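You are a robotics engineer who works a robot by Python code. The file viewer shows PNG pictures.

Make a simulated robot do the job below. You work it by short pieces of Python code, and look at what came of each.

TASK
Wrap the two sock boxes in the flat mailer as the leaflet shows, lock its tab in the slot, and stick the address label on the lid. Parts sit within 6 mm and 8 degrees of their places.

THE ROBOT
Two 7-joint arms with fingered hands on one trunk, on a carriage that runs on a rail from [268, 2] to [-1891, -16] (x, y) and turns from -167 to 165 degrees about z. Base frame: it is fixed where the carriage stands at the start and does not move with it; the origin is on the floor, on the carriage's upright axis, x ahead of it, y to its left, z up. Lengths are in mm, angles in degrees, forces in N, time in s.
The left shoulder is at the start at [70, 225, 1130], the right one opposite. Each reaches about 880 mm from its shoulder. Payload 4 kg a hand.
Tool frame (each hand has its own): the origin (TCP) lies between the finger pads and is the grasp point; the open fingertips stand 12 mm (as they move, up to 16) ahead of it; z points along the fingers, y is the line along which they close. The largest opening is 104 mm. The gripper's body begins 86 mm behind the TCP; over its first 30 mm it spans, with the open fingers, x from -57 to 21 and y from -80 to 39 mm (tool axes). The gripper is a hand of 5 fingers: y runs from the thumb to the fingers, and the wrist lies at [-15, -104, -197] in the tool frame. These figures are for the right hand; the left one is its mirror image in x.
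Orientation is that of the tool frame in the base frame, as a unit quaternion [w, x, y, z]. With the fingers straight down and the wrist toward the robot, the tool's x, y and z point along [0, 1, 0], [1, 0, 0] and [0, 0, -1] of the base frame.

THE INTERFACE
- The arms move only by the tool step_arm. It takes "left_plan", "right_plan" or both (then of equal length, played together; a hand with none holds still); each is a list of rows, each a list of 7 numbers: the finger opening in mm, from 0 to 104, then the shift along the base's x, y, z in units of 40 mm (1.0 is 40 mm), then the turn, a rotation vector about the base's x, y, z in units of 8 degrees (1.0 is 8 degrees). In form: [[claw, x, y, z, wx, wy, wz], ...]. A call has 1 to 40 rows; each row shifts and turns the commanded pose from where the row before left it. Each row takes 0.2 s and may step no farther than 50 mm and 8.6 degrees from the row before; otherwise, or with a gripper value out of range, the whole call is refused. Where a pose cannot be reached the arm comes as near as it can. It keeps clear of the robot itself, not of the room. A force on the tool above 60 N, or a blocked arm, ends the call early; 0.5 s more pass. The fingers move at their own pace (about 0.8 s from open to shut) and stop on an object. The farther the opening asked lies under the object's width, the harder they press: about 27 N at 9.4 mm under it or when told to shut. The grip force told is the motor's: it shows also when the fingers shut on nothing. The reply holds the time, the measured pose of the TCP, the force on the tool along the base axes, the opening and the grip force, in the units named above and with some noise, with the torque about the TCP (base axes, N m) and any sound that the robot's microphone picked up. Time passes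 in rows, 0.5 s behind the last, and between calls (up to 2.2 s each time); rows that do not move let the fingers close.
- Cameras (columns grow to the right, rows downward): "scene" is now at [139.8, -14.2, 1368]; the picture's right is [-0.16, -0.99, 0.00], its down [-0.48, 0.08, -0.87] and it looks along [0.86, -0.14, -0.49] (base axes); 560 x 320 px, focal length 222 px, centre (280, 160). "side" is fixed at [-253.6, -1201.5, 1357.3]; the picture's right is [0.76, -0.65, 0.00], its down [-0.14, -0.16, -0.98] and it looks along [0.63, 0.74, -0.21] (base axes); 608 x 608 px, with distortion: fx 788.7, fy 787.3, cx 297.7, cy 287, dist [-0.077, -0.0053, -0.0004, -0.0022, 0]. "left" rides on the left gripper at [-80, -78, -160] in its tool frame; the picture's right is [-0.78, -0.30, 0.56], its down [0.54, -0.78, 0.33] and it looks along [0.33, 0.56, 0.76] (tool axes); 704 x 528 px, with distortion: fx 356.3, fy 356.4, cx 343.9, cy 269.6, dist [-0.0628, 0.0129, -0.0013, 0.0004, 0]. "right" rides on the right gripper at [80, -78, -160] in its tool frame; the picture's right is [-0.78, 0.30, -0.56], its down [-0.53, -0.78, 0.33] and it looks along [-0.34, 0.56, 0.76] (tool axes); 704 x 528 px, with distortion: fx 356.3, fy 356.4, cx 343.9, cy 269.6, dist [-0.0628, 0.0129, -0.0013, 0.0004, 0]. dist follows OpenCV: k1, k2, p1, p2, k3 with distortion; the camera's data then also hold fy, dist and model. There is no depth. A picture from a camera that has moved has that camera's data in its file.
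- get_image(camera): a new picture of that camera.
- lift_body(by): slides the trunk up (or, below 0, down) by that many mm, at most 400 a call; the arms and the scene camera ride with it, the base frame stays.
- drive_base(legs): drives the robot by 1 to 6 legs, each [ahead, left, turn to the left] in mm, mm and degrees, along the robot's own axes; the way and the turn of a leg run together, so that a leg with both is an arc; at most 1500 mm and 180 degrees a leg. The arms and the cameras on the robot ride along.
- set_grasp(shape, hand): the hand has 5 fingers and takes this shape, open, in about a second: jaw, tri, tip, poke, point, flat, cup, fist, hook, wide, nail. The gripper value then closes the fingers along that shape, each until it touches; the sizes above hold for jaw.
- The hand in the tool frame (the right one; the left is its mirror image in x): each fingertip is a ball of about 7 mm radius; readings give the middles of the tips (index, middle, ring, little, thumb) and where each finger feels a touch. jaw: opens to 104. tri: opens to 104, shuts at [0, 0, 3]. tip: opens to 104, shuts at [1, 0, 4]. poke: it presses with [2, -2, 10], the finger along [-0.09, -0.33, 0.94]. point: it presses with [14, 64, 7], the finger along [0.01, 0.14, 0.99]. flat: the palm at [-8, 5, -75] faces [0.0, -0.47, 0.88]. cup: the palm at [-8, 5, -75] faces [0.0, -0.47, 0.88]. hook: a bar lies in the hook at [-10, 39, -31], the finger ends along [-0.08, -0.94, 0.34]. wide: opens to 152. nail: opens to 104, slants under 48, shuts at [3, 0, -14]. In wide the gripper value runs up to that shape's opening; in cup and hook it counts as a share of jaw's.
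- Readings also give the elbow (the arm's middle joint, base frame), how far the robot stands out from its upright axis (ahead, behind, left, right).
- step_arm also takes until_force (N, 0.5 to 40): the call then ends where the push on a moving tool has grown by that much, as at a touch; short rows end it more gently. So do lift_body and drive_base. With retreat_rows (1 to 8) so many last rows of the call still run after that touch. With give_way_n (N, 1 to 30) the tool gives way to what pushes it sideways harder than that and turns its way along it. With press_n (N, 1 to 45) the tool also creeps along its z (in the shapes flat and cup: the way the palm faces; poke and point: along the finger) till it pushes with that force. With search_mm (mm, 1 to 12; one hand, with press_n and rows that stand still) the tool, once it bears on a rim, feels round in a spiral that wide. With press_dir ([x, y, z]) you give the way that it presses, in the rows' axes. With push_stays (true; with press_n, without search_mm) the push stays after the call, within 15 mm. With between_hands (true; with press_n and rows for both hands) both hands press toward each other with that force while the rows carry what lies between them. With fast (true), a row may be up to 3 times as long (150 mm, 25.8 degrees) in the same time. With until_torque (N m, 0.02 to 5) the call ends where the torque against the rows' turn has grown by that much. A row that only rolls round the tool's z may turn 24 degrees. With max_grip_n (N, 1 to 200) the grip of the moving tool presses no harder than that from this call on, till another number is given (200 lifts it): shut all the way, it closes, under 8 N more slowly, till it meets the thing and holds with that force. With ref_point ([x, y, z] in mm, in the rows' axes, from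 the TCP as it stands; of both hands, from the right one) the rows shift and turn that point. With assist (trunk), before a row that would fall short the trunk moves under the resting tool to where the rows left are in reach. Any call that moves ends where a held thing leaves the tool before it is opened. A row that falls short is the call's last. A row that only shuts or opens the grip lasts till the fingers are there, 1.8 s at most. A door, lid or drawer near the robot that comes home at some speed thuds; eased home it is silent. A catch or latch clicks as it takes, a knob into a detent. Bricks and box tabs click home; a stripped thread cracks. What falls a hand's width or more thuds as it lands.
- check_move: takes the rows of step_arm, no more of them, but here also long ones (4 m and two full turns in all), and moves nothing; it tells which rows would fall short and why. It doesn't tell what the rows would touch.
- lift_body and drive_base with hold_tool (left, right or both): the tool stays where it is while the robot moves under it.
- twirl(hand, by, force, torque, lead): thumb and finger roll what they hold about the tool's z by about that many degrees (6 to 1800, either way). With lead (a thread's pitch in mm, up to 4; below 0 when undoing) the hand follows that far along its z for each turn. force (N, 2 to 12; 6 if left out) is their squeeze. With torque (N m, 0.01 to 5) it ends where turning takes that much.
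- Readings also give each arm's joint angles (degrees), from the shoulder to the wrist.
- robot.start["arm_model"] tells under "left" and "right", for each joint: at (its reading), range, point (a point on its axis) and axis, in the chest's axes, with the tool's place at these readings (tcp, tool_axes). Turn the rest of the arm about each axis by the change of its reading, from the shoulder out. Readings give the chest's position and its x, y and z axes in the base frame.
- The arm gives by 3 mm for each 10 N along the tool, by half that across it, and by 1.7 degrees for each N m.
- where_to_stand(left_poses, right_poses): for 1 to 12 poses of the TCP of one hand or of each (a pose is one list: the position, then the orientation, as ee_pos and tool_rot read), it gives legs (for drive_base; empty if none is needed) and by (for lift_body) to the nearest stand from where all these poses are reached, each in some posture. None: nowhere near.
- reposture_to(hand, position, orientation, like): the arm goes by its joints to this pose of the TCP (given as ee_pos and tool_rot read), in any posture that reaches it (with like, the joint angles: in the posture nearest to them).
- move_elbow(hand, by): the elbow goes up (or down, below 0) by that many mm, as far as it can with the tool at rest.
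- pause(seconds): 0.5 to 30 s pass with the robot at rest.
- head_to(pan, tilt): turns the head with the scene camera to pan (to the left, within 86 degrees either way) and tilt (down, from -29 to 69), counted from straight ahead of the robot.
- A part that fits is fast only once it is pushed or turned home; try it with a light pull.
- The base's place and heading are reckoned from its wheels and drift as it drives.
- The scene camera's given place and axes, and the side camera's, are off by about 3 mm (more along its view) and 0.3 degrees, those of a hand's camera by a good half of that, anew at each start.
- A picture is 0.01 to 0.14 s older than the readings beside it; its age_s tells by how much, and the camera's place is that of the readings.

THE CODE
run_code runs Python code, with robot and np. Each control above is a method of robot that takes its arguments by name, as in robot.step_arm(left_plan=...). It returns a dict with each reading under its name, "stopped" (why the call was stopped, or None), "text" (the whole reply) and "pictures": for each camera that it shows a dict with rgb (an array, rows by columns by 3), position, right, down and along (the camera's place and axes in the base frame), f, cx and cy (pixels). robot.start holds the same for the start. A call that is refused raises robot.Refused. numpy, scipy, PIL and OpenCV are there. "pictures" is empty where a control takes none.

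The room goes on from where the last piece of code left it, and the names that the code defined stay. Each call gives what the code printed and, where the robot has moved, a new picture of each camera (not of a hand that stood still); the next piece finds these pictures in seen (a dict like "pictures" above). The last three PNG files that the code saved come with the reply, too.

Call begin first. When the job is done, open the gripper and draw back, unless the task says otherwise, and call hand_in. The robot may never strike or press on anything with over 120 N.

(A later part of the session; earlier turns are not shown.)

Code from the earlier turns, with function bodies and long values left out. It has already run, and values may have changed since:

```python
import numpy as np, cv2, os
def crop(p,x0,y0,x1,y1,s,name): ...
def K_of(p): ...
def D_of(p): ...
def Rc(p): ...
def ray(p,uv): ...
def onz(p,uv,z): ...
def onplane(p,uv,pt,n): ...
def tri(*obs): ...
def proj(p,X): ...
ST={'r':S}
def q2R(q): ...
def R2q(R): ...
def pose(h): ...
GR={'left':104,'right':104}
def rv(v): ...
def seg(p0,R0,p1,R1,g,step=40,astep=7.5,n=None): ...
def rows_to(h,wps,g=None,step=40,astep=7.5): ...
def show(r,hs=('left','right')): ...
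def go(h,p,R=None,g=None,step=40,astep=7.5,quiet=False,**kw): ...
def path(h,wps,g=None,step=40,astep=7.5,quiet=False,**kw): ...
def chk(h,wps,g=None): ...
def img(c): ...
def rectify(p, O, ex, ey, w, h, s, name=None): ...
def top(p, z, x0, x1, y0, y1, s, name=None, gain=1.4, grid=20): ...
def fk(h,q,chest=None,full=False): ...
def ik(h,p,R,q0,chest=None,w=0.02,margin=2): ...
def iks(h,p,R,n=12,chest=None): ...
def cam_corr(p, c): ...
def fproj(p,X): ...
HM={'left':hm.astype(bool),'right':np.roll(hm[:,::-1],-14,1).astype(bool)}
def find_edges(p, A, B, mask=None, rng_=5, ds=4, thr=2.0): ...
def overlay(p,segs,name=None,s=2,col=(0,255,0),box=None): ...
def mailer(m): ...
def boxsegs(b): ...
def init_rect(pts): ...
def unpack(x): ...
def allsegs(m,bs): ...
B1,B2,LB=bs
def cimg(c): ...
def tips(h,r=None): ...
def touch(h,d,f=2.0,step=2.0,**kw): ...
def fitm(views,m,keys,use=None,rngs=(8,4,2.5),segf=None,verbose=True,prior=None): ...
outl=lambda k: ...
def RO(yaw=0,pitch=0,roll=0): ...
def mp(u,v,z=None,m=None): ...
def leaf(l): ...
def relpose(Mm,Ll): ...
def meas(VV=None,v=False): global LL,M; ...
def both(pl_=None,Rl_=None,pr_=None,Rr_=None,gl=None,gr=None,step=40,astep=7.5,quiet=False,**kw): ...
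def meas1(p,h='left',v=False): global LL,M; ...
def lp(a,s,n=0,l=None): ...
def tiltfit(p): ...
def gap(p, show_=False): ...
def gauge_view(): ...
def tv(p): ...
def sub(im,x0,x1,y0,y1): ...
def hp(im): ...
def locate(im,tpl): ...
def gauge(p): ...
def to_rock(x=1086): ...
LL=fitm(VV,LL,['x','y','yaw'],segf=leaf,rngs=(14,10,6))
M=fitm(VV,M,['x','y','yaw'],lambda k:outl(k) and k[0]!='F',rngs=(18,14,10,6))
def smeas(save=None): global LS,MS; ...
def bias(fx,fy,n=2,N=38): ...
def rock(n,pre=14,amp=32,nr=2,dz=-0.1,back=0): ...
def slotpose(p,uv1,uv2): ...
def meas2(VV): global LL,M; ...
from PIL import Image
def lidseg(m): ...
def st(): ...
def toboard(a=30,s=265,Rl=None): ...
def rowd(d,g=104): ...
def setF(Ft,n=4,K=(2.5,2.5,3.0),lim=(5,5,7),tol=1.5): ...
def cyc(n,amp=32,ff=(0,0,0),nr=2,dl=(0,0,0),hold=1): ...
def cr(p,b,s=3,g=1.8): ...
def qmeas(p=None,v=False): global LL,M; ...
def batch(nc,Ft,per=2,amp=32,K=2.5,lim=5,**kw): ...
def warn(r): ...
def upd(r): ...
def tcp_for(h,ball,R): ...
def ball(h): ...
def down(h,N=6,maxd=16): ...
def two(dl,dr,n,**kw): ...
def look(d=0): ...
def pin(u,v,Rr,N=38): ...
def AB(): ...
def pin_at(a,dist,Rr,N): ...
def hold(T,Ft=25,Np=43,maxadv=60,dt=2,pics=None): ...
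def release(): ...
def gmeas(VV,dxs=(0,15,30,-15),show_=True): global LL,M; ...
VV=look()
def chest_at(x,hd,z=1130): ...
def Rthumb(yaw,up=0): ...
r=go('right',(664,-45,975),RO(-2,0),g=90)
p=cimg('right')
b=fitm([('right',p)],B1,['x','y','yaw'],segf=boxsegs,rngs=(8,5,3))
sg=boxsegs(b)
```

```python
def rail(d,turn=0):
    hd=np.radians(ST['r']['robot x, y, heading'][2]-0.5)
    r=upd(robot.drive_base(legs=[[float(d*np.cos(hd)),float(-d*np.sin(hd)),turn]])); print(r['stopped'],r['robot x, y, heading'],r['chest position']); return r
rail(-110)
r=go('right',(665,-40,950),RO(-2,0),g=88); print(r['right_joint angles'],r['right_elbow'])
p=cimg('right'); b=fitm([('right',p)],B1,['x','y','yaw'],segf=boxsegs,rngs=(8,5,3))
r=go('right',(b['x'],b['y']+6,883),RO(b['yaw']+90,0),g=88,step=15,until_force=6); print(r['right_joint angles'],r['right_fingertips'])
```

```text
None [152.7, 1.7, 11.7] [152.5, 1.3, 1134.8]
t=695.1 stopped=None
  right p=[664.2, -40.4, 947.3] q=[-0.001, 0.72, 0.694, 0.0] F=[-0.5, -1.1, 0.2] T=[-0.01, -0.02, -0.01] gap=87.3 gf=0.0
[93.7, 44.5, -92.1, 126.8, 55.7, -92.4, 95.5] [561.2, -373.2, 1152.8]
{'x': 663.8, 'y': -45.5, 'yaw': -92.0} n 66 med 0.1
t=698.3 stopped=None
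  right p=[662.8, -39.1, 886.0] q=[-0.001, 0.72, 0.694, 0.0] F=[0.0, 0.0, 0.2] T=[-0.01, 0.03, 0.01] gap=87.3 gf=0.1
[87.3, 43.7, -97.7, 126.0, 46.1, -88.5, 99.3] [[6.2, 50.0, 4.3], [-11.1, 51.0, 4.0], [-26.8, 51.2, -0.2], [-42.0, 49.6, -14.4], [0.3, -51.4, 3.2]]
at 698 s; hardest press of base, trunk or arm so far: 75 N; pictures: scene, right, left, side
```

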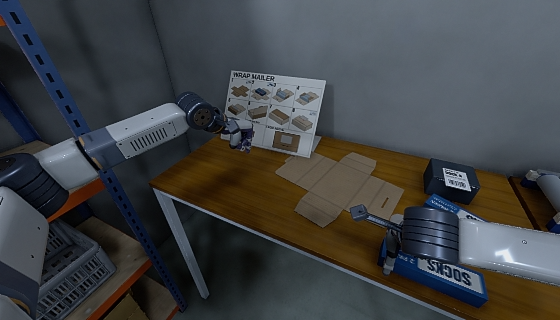

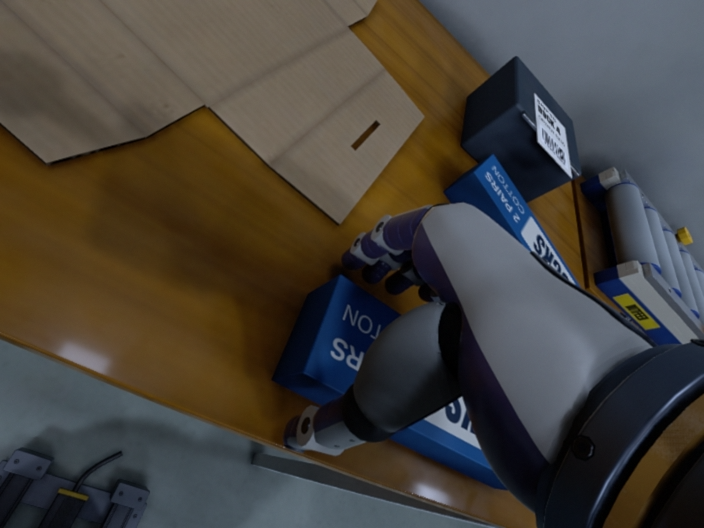

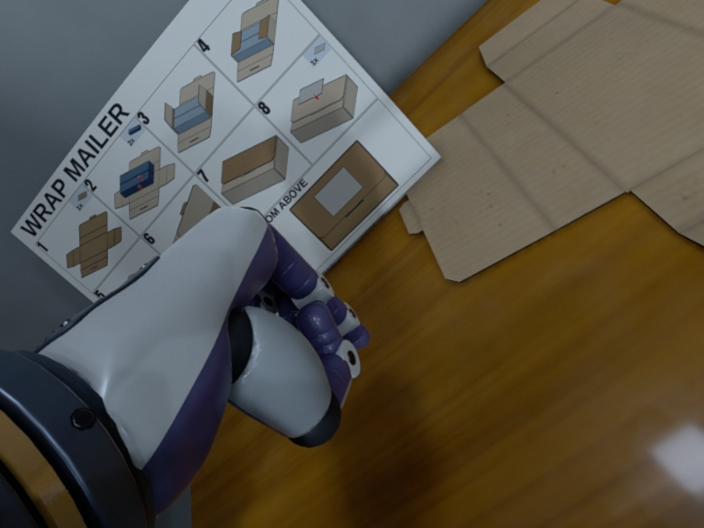

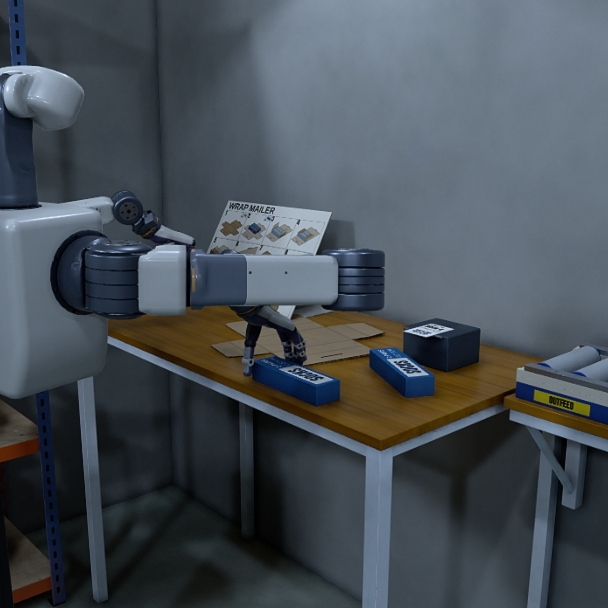

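```python
overlay(p,list(boxsegs(b).values()),'a.png',s=1)
p2=cimg('right'); ps=cimg('side')
top(ps,897,560,960,-380,120,2,'b.png',grid=50)
print(ST['r']['text'])
```

```text
time_s: 698.3
left_ee_pos: [762.1, 410.3, 984.8]
left_tool_rot: [0.07, 0.764, 0.639, 0.057]
left_wrist_force: [0.1, -0.6, -0.2]
left_wrist_torque: [-0.03, 0.04, 0.02]
left_finger_gap: 0.1
left_finger_force: 0.0
left_shape: poke
left_fingertips: [[-2.0, -0.1, 3.0], [9.8, -4.3, -46.5], [25.1, -7.3, -54.9], [37.4, -7.2, -61.4], [-6.1, -3.0, -41.4]]
left_joint angles: [84.8, 55.7, -78.7, 87.9, 77.4, -50.4, 12.8]
left_elbow: [322.4, 543.1, 1125.0]
right_ee_pos: [662.8, -39.1, 886.0]
right_tool_rot: [-0.001, 0.72, 0.694, 0.0]
right_wrist_force: [0.0, 0.0, 0.2]
right_wrist_torque: [-0.01, 0.03, 0.01]
right_finger_gap: 87.3
right_finger_force: 0.1
right_shape: jaw
right_fingertips: [[6.2, 50.0, 4.3], [-11.1, 51.0, 4.0], [-26.8, 51.2, -0.2], [-42.0, 49.6, -14.4], [0.3, -51.4, 3.2]]
right_joint angles: [87.3, 43.7, -97.7, 126.0, 46.1, -88.5, 99.3]
right_elbow: [565.5, -370.6, 1126.6]
right joints allow a turn about the tool's z of: [80.0, -250.0]
trunk travel left (down, up): [-630.0, 310.0]
robot x, y, heading: [152.5, 1.7, 11.7]
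stands out: [722.0, 2245.0, 565.0, 513.0]
chest position: [151.5, 0.6, 1137.7]
chest axes: [[0.9794, 0.2019, 0.0], [-0.2019, 0.9794, 0.0], [0.0, 0.0, 1.0]]
head pan, tilt: [15.0, 35.1]
hardest press of base, trunk or arm so far: 75 N
stops so far: 1
at 698 s; hardest press of base, trunk or arm so far: 75 N; pictures: a.png, b.png
```

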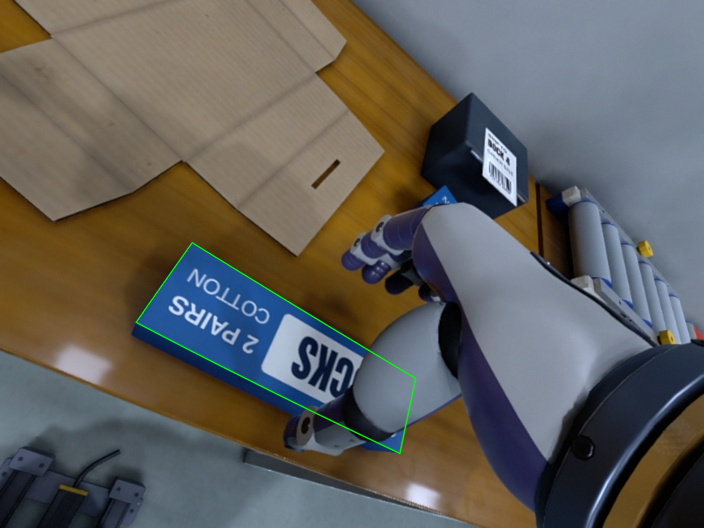

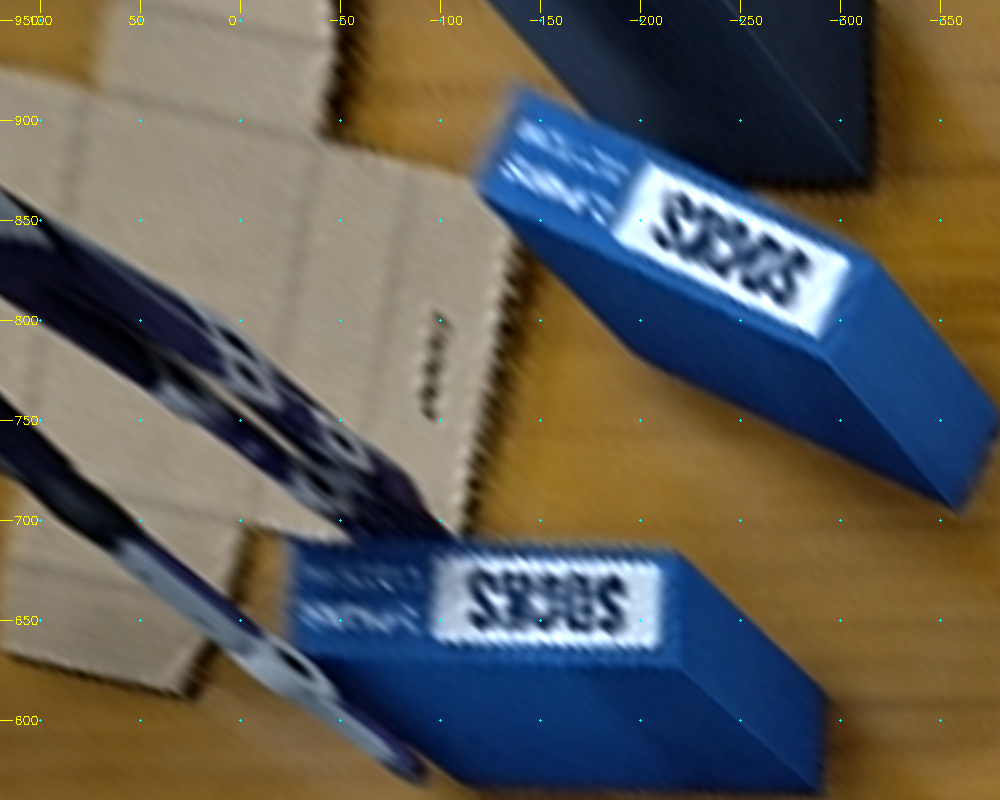

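```python
go('right',(662,-40,945),None,quiet=True)
go('right',(661,-116,945),RO(-2,0),quiet=True)
p=cimg('right'); B1=fitm([('right',p)],{**B1,'x':661,'y':-122},['x','y','yaw'],segf=boxsegs,rngs=(12,8,5,3))
overlay(p,list(boxsegs(B1).values()),'a.png',s=1)
r=go('right',(B1['x'],B1['y']+6,881),RO(B1['yaw']+90,0),g=88,step=15,until_force=6); print(r['right_joint angles'])
p=cimg('right'); b=fitm([('right',p)],B1,['x','y','yaw'],segf=boxsegs,rngs=(8,5,3)); overlay(p,list(boxsegs(B1).values()),'b.png',s=1)
```

```text
{'x': 661.7, 'y': -119.1, 'yaw': -91.7} n 66 med 0.13
t=703.2 stopped=None
  right p=[661.9, -112.3, 880.4] q=[-0.002, 0.716, 0.698, 0.001] F=[-0.3, 0.2, -0.4] T=[0.02, 0.0, -0.01] gap=87.3 gf=0.0
[84.4, 58.7, -95.6, 131.6, 43.7, -83.2, 90.9]
{'x': 660.8, 'y': -117.4, 'yaw': -92.0} n 65 med 0.25
at 703 s; hardest press of base, trunk or arm so far: 75 N; pictures: scene, right, side, a.png, b.png
```

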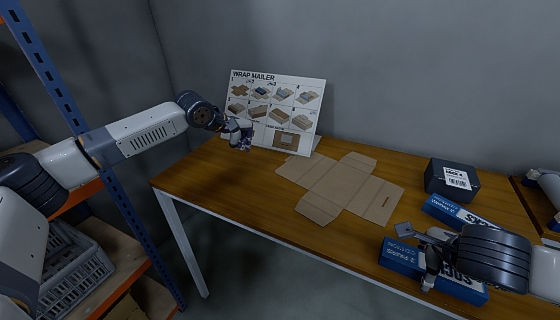

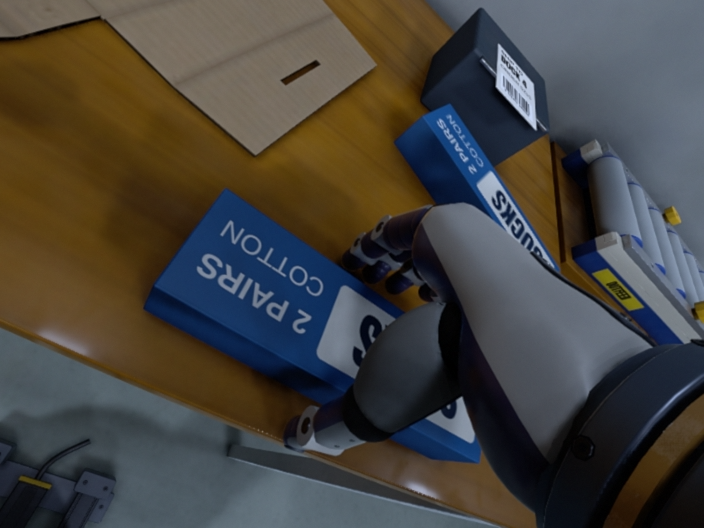

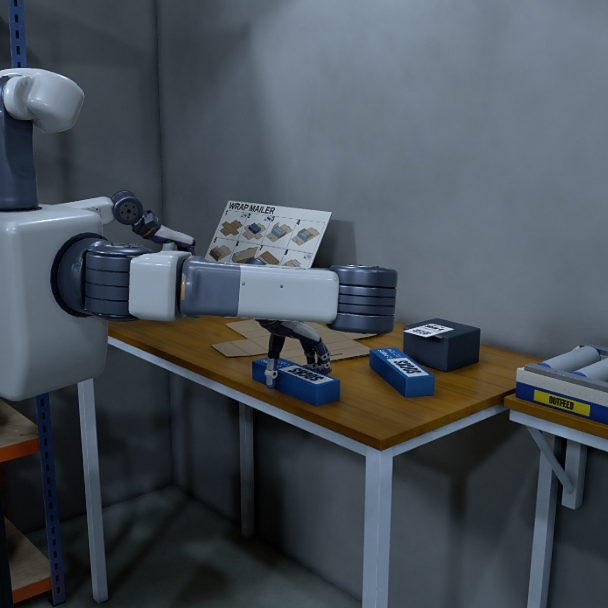

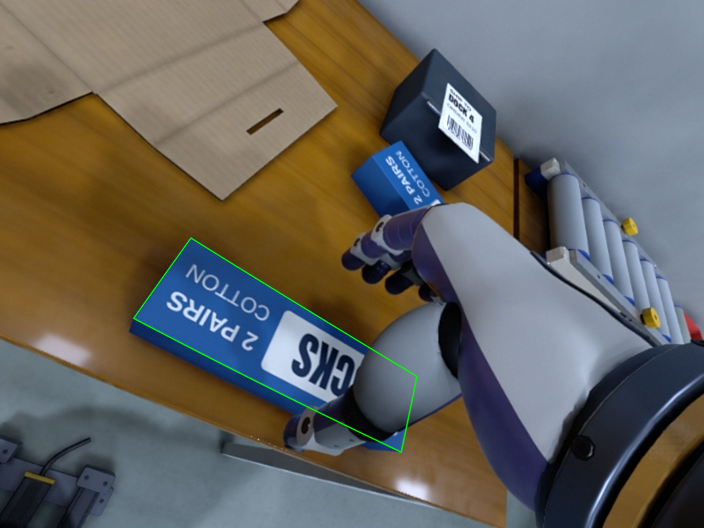

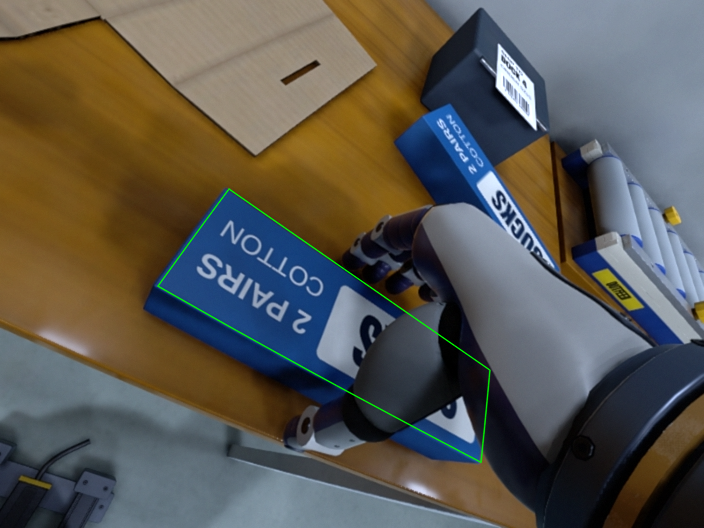

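```python
r=upd(robot.step_arm(right_plan=[rowd((0,0,0),0)],max_grip_n=10)); GR['right']=0; show(r,('right',)); print(r['right_fingertips'])
r=upd(robot.step_arm(right_plan=[rowd((0,0,8),0)]*3+[rowd((0,0,0),0)]*3)); show(r,('right',))
ok=r['right_finger_gap']>45
if ok:
    p,R=pose('right')
    go('right',p+[25,-105,0],None,step=25)
    r=upd(robot.step_arm(right_plan=[rowd((0,0,-4),0)]*8,until_force=3)); show(r,('right',))
    r=upd(robot.step_arm(right_plan=[rowd((0,0,0),85)])); GR['right']=85
    p,R=pose('right'); go('right',p+[0,0,70],None,quiet=True)
    p=cimg('right'); B1=fitm([('right',p)],{**B1,'x':B1['x']+25,'y':B1['y']-105},['x','y','yaw'],segf=boxsegs,rngs=(12,8,5,3))
```

```text
t=704.9 stopped=None
  right p=[661.8, -112.3, 880.7] q=[-0.002, 0.716, 0.698, 0.001] F=[-0.7, -0.2, 0.3] T=[-0.01, -0.03, 0.02] gap=54.1 gf=9.8
  right_touch: [[5.8, 26.0, 4.6], [-10.9, 24.7, 4.3], None, None, [-0.1, -32.1, 2.7]]
[[5.9, 31.6, 4.7], [-11.3, 32.0, 4.0], [-27.9, 32.2, 0.1], [-43.2, 42.9, -12.5], [0.2, -39.0, 3.8]]
t=706.3 stopped=None
  right p=[662.4, -112.9, 902.9] q=[-0.002, 0.716, 0.698, 0.001] F=[0.3, -0.6, -1.5] T=[0.03, 0.01, -0.01] gap=50.7 gf=10.1
  right_touch: [[6.7, 26.5, 3.9], [-11.2, 25.3, 4.0], [-28.7, 25.6, 0.4], None, [-0.4, -32.0, 2.6]]
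t=707.8 stopped=None
  right p=[687.9, -218.2, 903.5] q=[-0.003, 0.715, 0.699, 0.001] F=[-0.6, -0.6, -1.1] T=[0.01, -0.01, -0.02] gap=50.7 gf=9.8
  right_touch: [[6.1, 25.3, 4.5], [-11.1, 24.9, 4.2], [-28.4, 26.0, 0.7], None, [-0.8, -32.1, 3.0]]
t=709.9 stopped=stopped in row 8 (right hand): the force on the tool changed by as much as was asked; the commanded pose now lies on the row's line, as far along as the tool got
  right p=[687.3, -218.1, 881.0] q=[-0.001, 0.716, 0.698, 0.002] F=[0.3, -0.3, 0.6] T=[-0.02, -0.03, -0.01] gap=50.8 gf=10.1
  right_touch: [[6.0, 24.8, 3.6], [-11.3, 24.2, 4.6], [-27.8, 24.3, -0.1], None, [-1.4, -32.6, 2.7]]
{'x': 685.4, 'y': -223.9, 'yaw': -92.2} n 68 med 0.12
at 712 s; hardest press of base, trunk or arm so far: 75 N; pictures: scene, right, side
```

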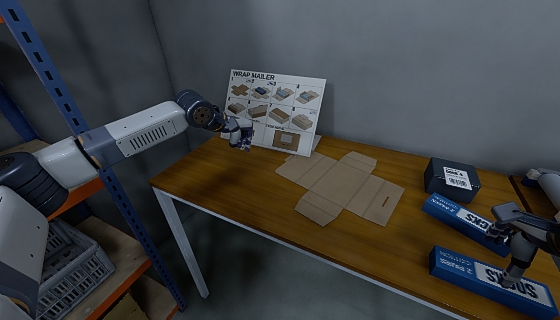

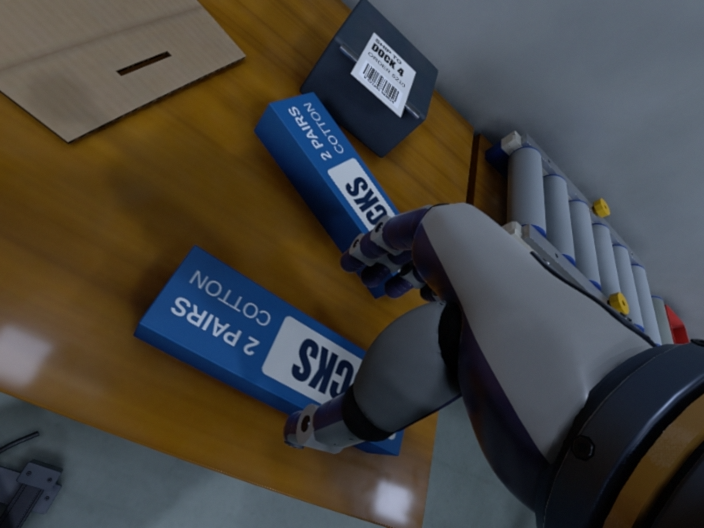

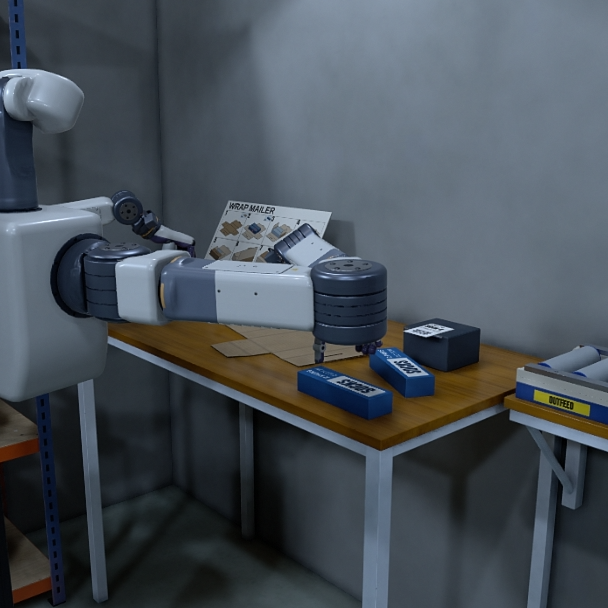

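```python
go('right',(720,-120,1000),RO(20,10),quiet=True,max_grip_n=200)
upd(robot.set_grasp(shape='poke',hand='right')); GR['right']=104
both((800,410,990),RO(-10,10),(760,20,1010),RO(55,15),quiet=True)
VV=[('left',cimg('left')),('right',cimg('right'))]; gmeas(VV,dxs=(0,))
def tedge(t):
    a=np.radians(t['yaw']); P=lambda y:np.array([t['x']-np.tan(a)*(y-300),y,860.]); return {0:(P(-100),P(690))}
TE=fitm(VV,dict(x=605.,yaw=0.),['x','yaw'],segf=tedge,rngs=(8,5,3))
overlay(VV[1][1],list(tedge(TE).values()),'a.png',s=1)
```

```text
t 717.2 depth 48.6 width 54.5 angle 16.71 | M [884.7, 127.2, -13.2] L [974.1, 271.3, 3.5]
   A depth 48.6  B depth 64.9  aB 56.9
{'x': 602.4, 'yaw': 0.4} n 2 med 0.0
at 717 s; hardest press of base, trunk or arm so far: 75 N; pictures: scene, right, left, side, m.png, a.png
```

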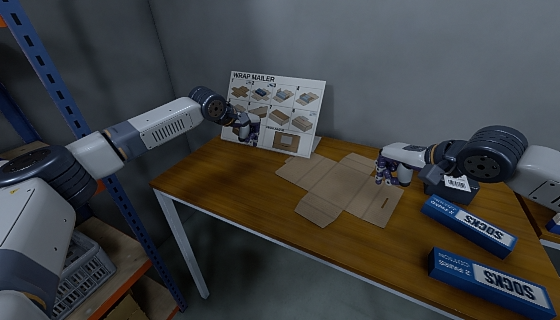

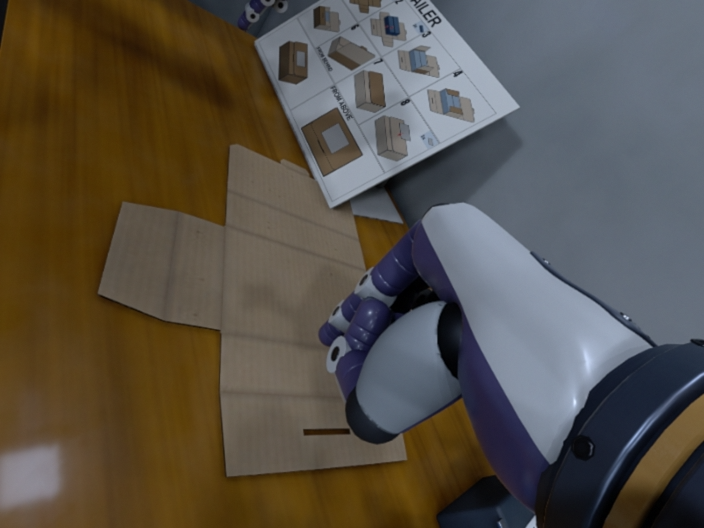

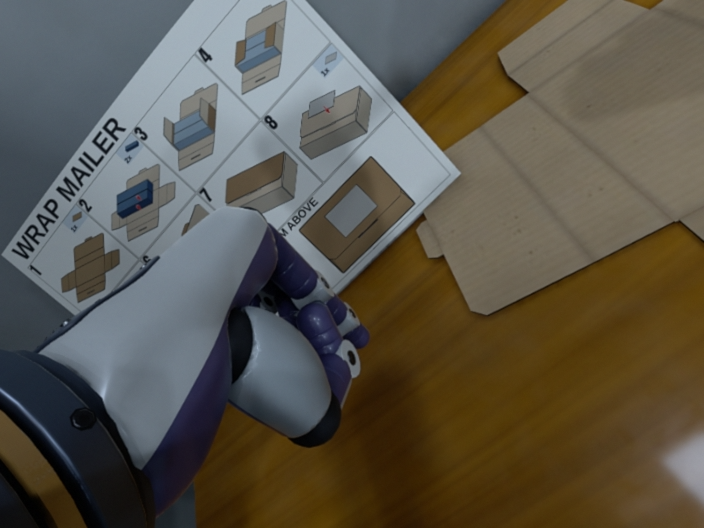

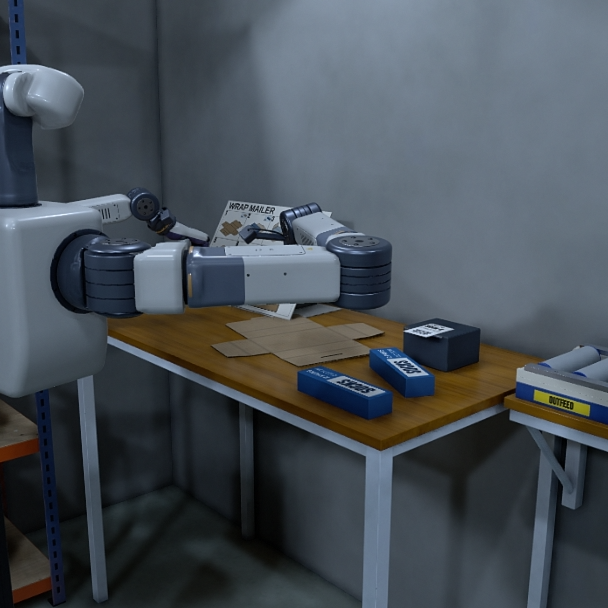

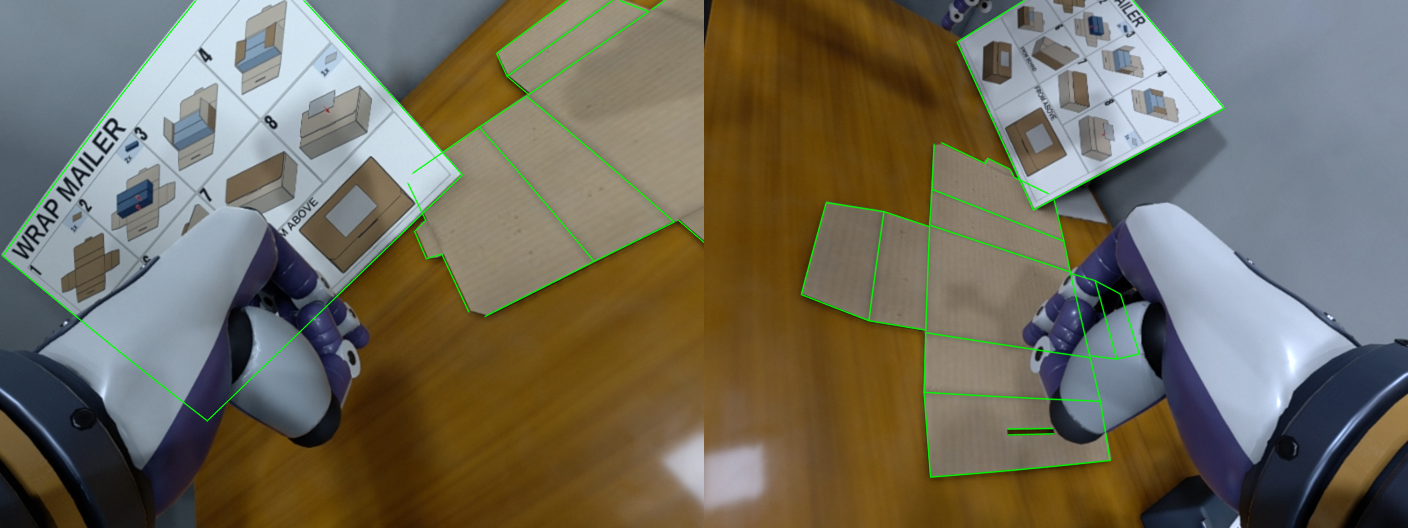

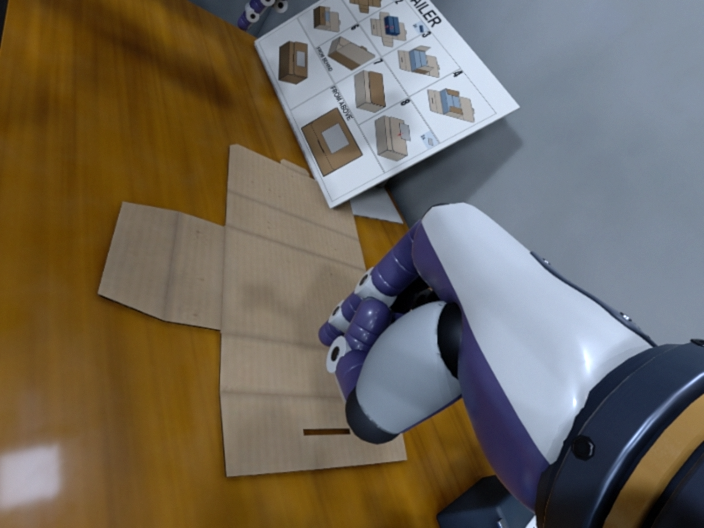

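```python
Rr=RO(5,15); Rl=RO(-35,15)
br=mp(102.7+11,-61.3-10,0); br[2]=867; bl=mp(-68,215.2+11,0); bl[2]=867
tr=tcp_for('right',br,Rr); tl=tcp_for('left',bl,Rl); print(tr,tl)
both(tl+[0,0,50],Rl,tr+[0,0,50],Rr,quiet=True)
both(tl+[0,0,7],Rl,tr+[0,0,7],Rr,quiet=True)
down('right'); down('left'); st()
Rm=rv([0,0,M['yaw']]); U,V,_=Rm.T
two((0,0,-3),(0,0,-3),1)
two(-V*4,-U*5+V*4,3)
two((-110,8,0),(-110,6,0),18)
```

```text
[978.4  29.7 870.2] [870.7 365.1 870.2]
  t725.2 stopped in row 8 (left hand): the force on the tool changed by as much as was asked; the commanded pose now lies on the row's line, as far along as the tool got L[871.2, 362.9, 870.2] F[-0.9, 0.8, 1.5] | R[979.3, 30.5, 870.2] F[0.1, 0.4, 0.3] tip[1.7, 0.1, 3.0] j2 17
  t725.7 None L[871.4, 363.1, 870.0] F[-0.5, -1.1, 3.8] | R[978.8, 30.4, 870.0] F[0.6, 0.0, 3.5] tip[1.7, 0.1, 3.0] j2 17
  t726.7 None L[871.2, 360.1, 870.5] F[-0.1, 1.2, 4.1] | R[976.8, 34.3, 869.6] F[1.3, -1.1, 3.6] tip[2.1, 0.5, 2.8] j2 17
  t730.7 None L[761.5, 366.5, 869.0] F[1.8, 1.2, 2.7] | R[866.9, 39.1, 868.8] F[0.4, -1.2, 4.1] tip[2.0, 1.5, 4.6] j2 28
at 731 s; hardest press of base, trunk or arm so far: 75 N; pictures: scene, right, left, side
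```

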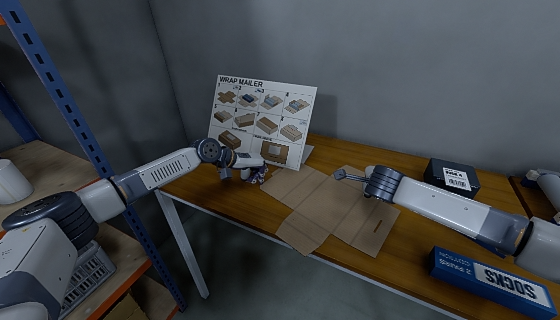

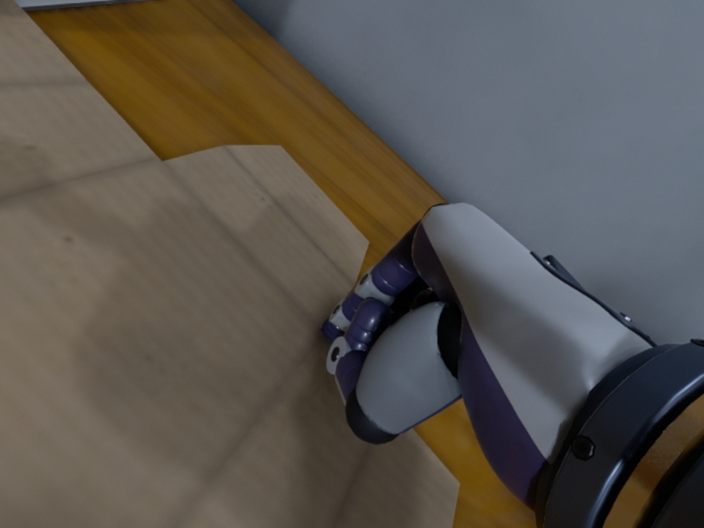

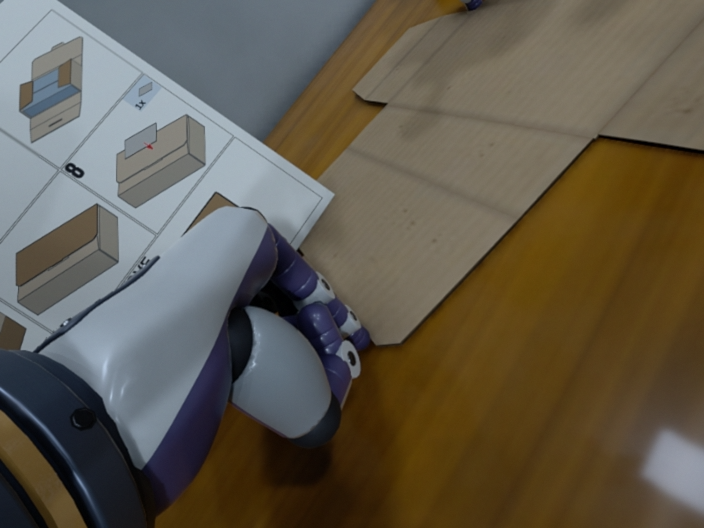

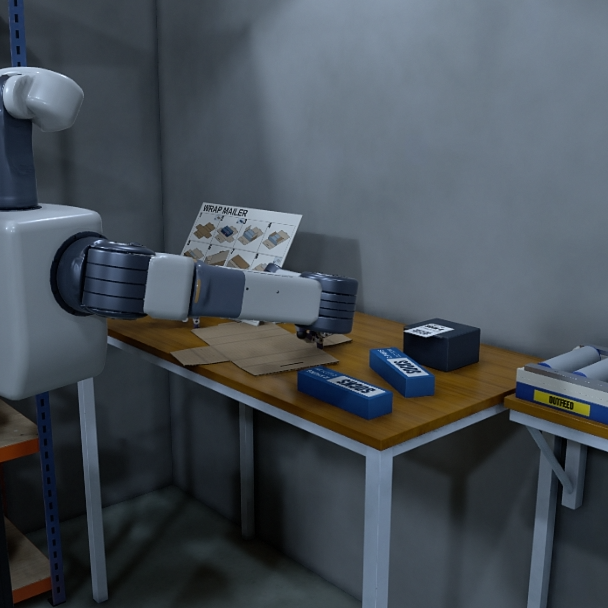

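```python
two((-113,5,0),(-125,6,0),20)
print(ST['r']['left_elbow'],ST['r']['left_joint angles'],ST['r']['right_joint angles'])
```

```text
t735.2 None L[646.7, 373.8, 869.5] F[-0.1, 7.0, 3.3] | R[743.7, 43.7, 868.5] F[3.1, -7.5, 4.1] tip[2.1, 2.2, 4.0] j2 31
[225.1, 565.4, 1062.3] [55.7, 69.8, -65.3, 103.5, 97.2, -35.6, -25.7] [74.9, 31.3, -90.6, 110.8, 22.6, -85.7, 90.4]
at 735 s; hardest press of base, trunk or arm so far: 75 N; pictures: scene, right, left, side
```

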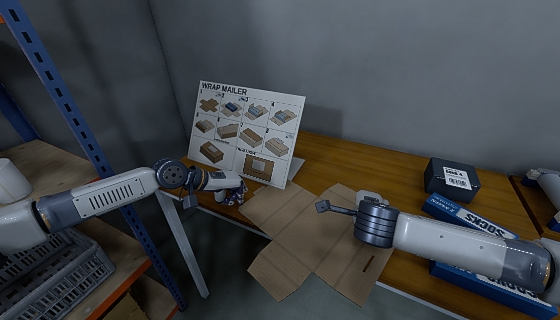

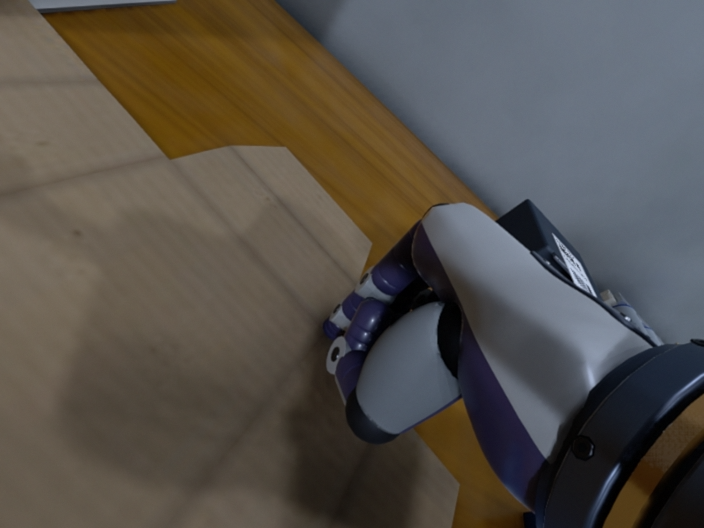

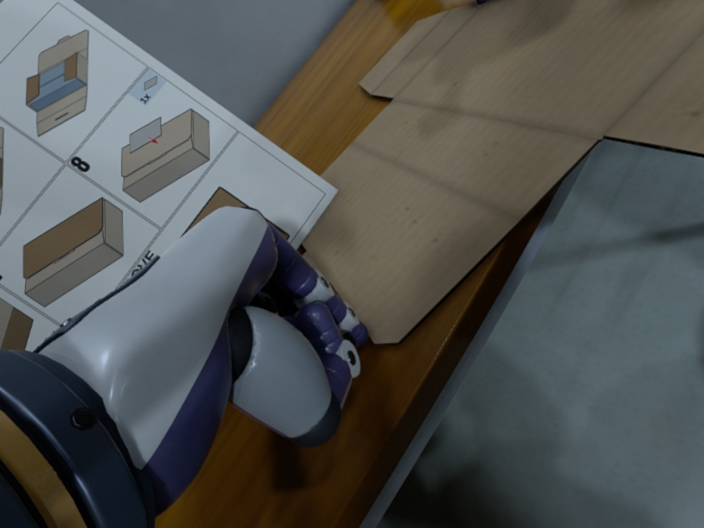

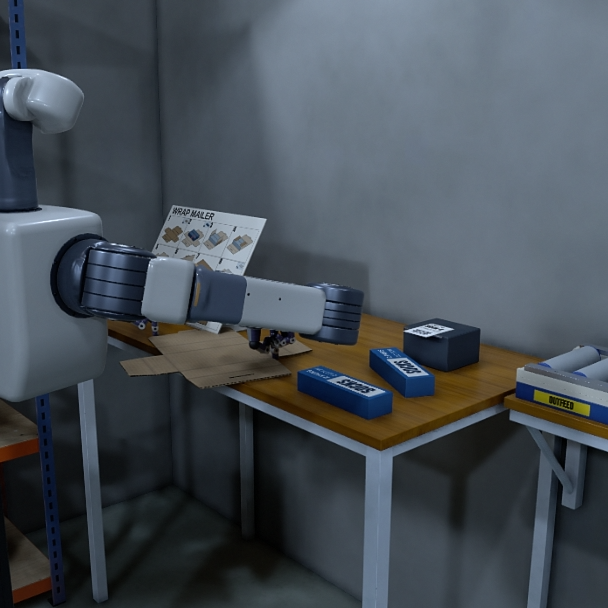

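```python
two((-58,2.5,0),(-58,0,0),10)
two((0,0,-2),(0,0,0),1)
two((-47,1,0),(-47,0,0),9)
print(ST['r']['left_elbow'],ST['r']['left_joint angles'],ST['r']['right_joint angles'])
```

```text
t737.6 None L[590.6, 375.7, 867.0] F[0.5, 5.5, 4.1] | R[687.1, 44.1, 869.0] F[2.0, -4.9, 4.8] tip[2.1, 2.2, 4.0] j2 31
  t738.3 None L[588.8, 375.4, 867.8] F[0.9, 5.6, 3.8] | R[687.0, 44.1, 869.0] F[3.0, -5.8, 4.8] tip[2.1, 2.2, 4.0] j2 31
  t740.5 None L[542.9, 376.6, 865.5] F[0.5, 6.3, 0.6] | R[639.3, 45.1, 869.2] F[3.1, -6.5, 6.7] tip[2.1, 2.2, 4.0] j2 29
[136.3, 570.7, 1115.9] [47.0, 87.8, -65.9, 120.3, 103.3, -25.3, -30.3] [72.0, 28.6, -93.1, 127.0, 19.1, -102.4, 99.2]
at 741 s; hardest press of base, trunk or arm so far: 75 N; pictures: scene, right, left, side
```

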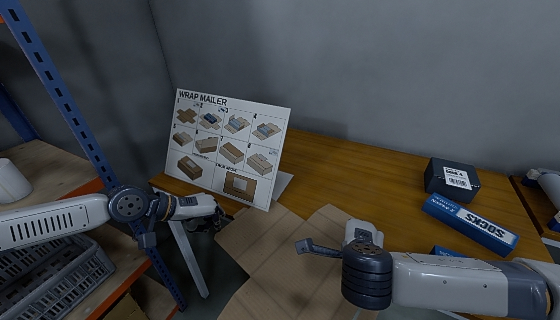

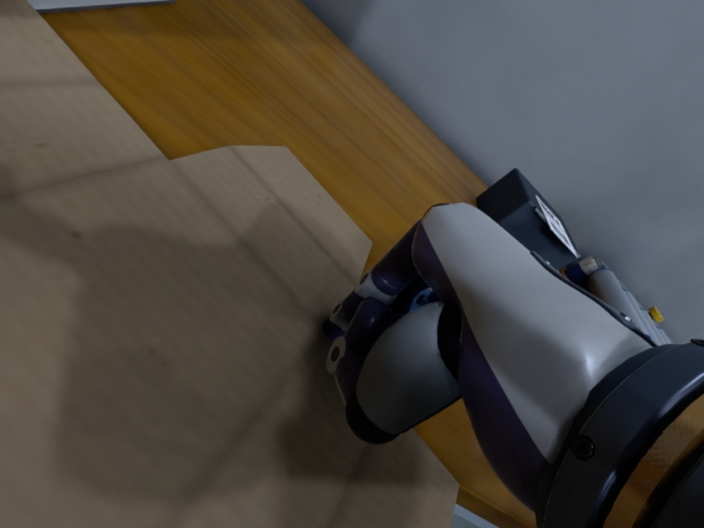

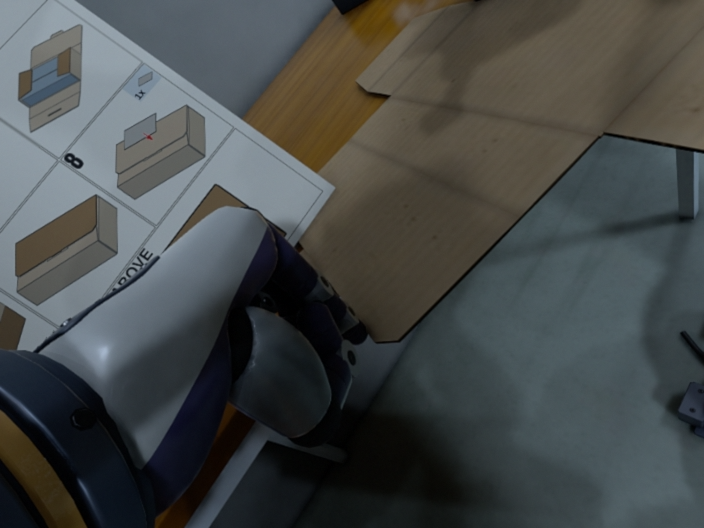

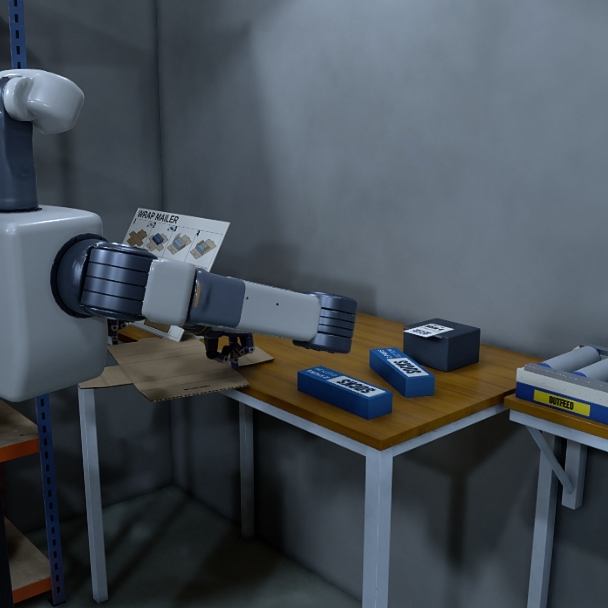

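```python
two((0,8,0),(3,-4,0),2)
two((0,25,50),(0,0,50),4)
M['x']-=339; M['y']+=13; LL['x']-=339; LL['y']+=13
rail(-50)
r=both((540,440,985),RO(-15,10),(560,40,1010),RO(60,10)); print(r['left_joint angles'],r['right_joint angles'])
VV=[('left',cimg('left')),('right',cimg('right'))]; gmeas(VV,dxs=(0,10,-10))
def tedge(t):
    a=np.radians(t['yaw']); P=lambda y:np.array([t['x']-np.tan(a)*(y-300),y,860.]); return {0:(P(400),P(690)),1:(P(-330),P(-80))}
overlay(VV[1][1],list(tedge(dict(x=605,yaw=0)).values()),'a.png',s=2); overlay(VV[0][1],list(tedge(dict(x=605,yaw=0)).values()),'b.png',s=2)
```

```text
t742.2 None L[541.8, 383.6, 862.8] F[0.2, 0.7, 0.3] | R[639.5, 43.9, 869.7] F[0.4, 0.6, 4.0] tip[1.9, 2.4, 2.8] j2 29
  t743.7 None L[542.9, 406.7, 915.0] F[-0.5, -0.2, 0.0] | R[640.4, 41.6, 915.3] F[0.1, 0.2, -0.2] tip[1.6, 0.3, 3.9] j2 29
None [103.3, -0.5, 11.2] [100.8, 0.1, 1134.0]
t=747.1 stopped=None
  left p=[541.2, 437.9, 986.1] q=[0.07, 0.79, 0.607, 0.052] F=[-0.3, -0.2, 0.3] T=[-0.02, 0.0, -0.01] gap=0.1 gf=0.1
  right p=[563.2, 40.3, 1010.8] q=[0.024, 0.257, 0.963, 0.08] F=[0.0, 0.4, -0.4] T=[-0.02, 0.02, -0.01] gap=0.0 gf=0.1
[58.6, 84.2, -52.3, 116.1, 86.0, -50.2, 5.8] [87.1, 49.8, -76.6, 129.6, 69.5, -60.6, 36.4]
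t 747.1 depth 47.2 width 53.0 angle 15.70 | M [558.5, 141.1, -15.3] L [655.0, 282.9, 0.3]
   A depth 47.2  B depth 62.1  aB 55.0
at 747 s; hardest press of base, trunk or arm so far: 75 N; pictures: scene, right, left, side, m.png, a.png, b.png
```

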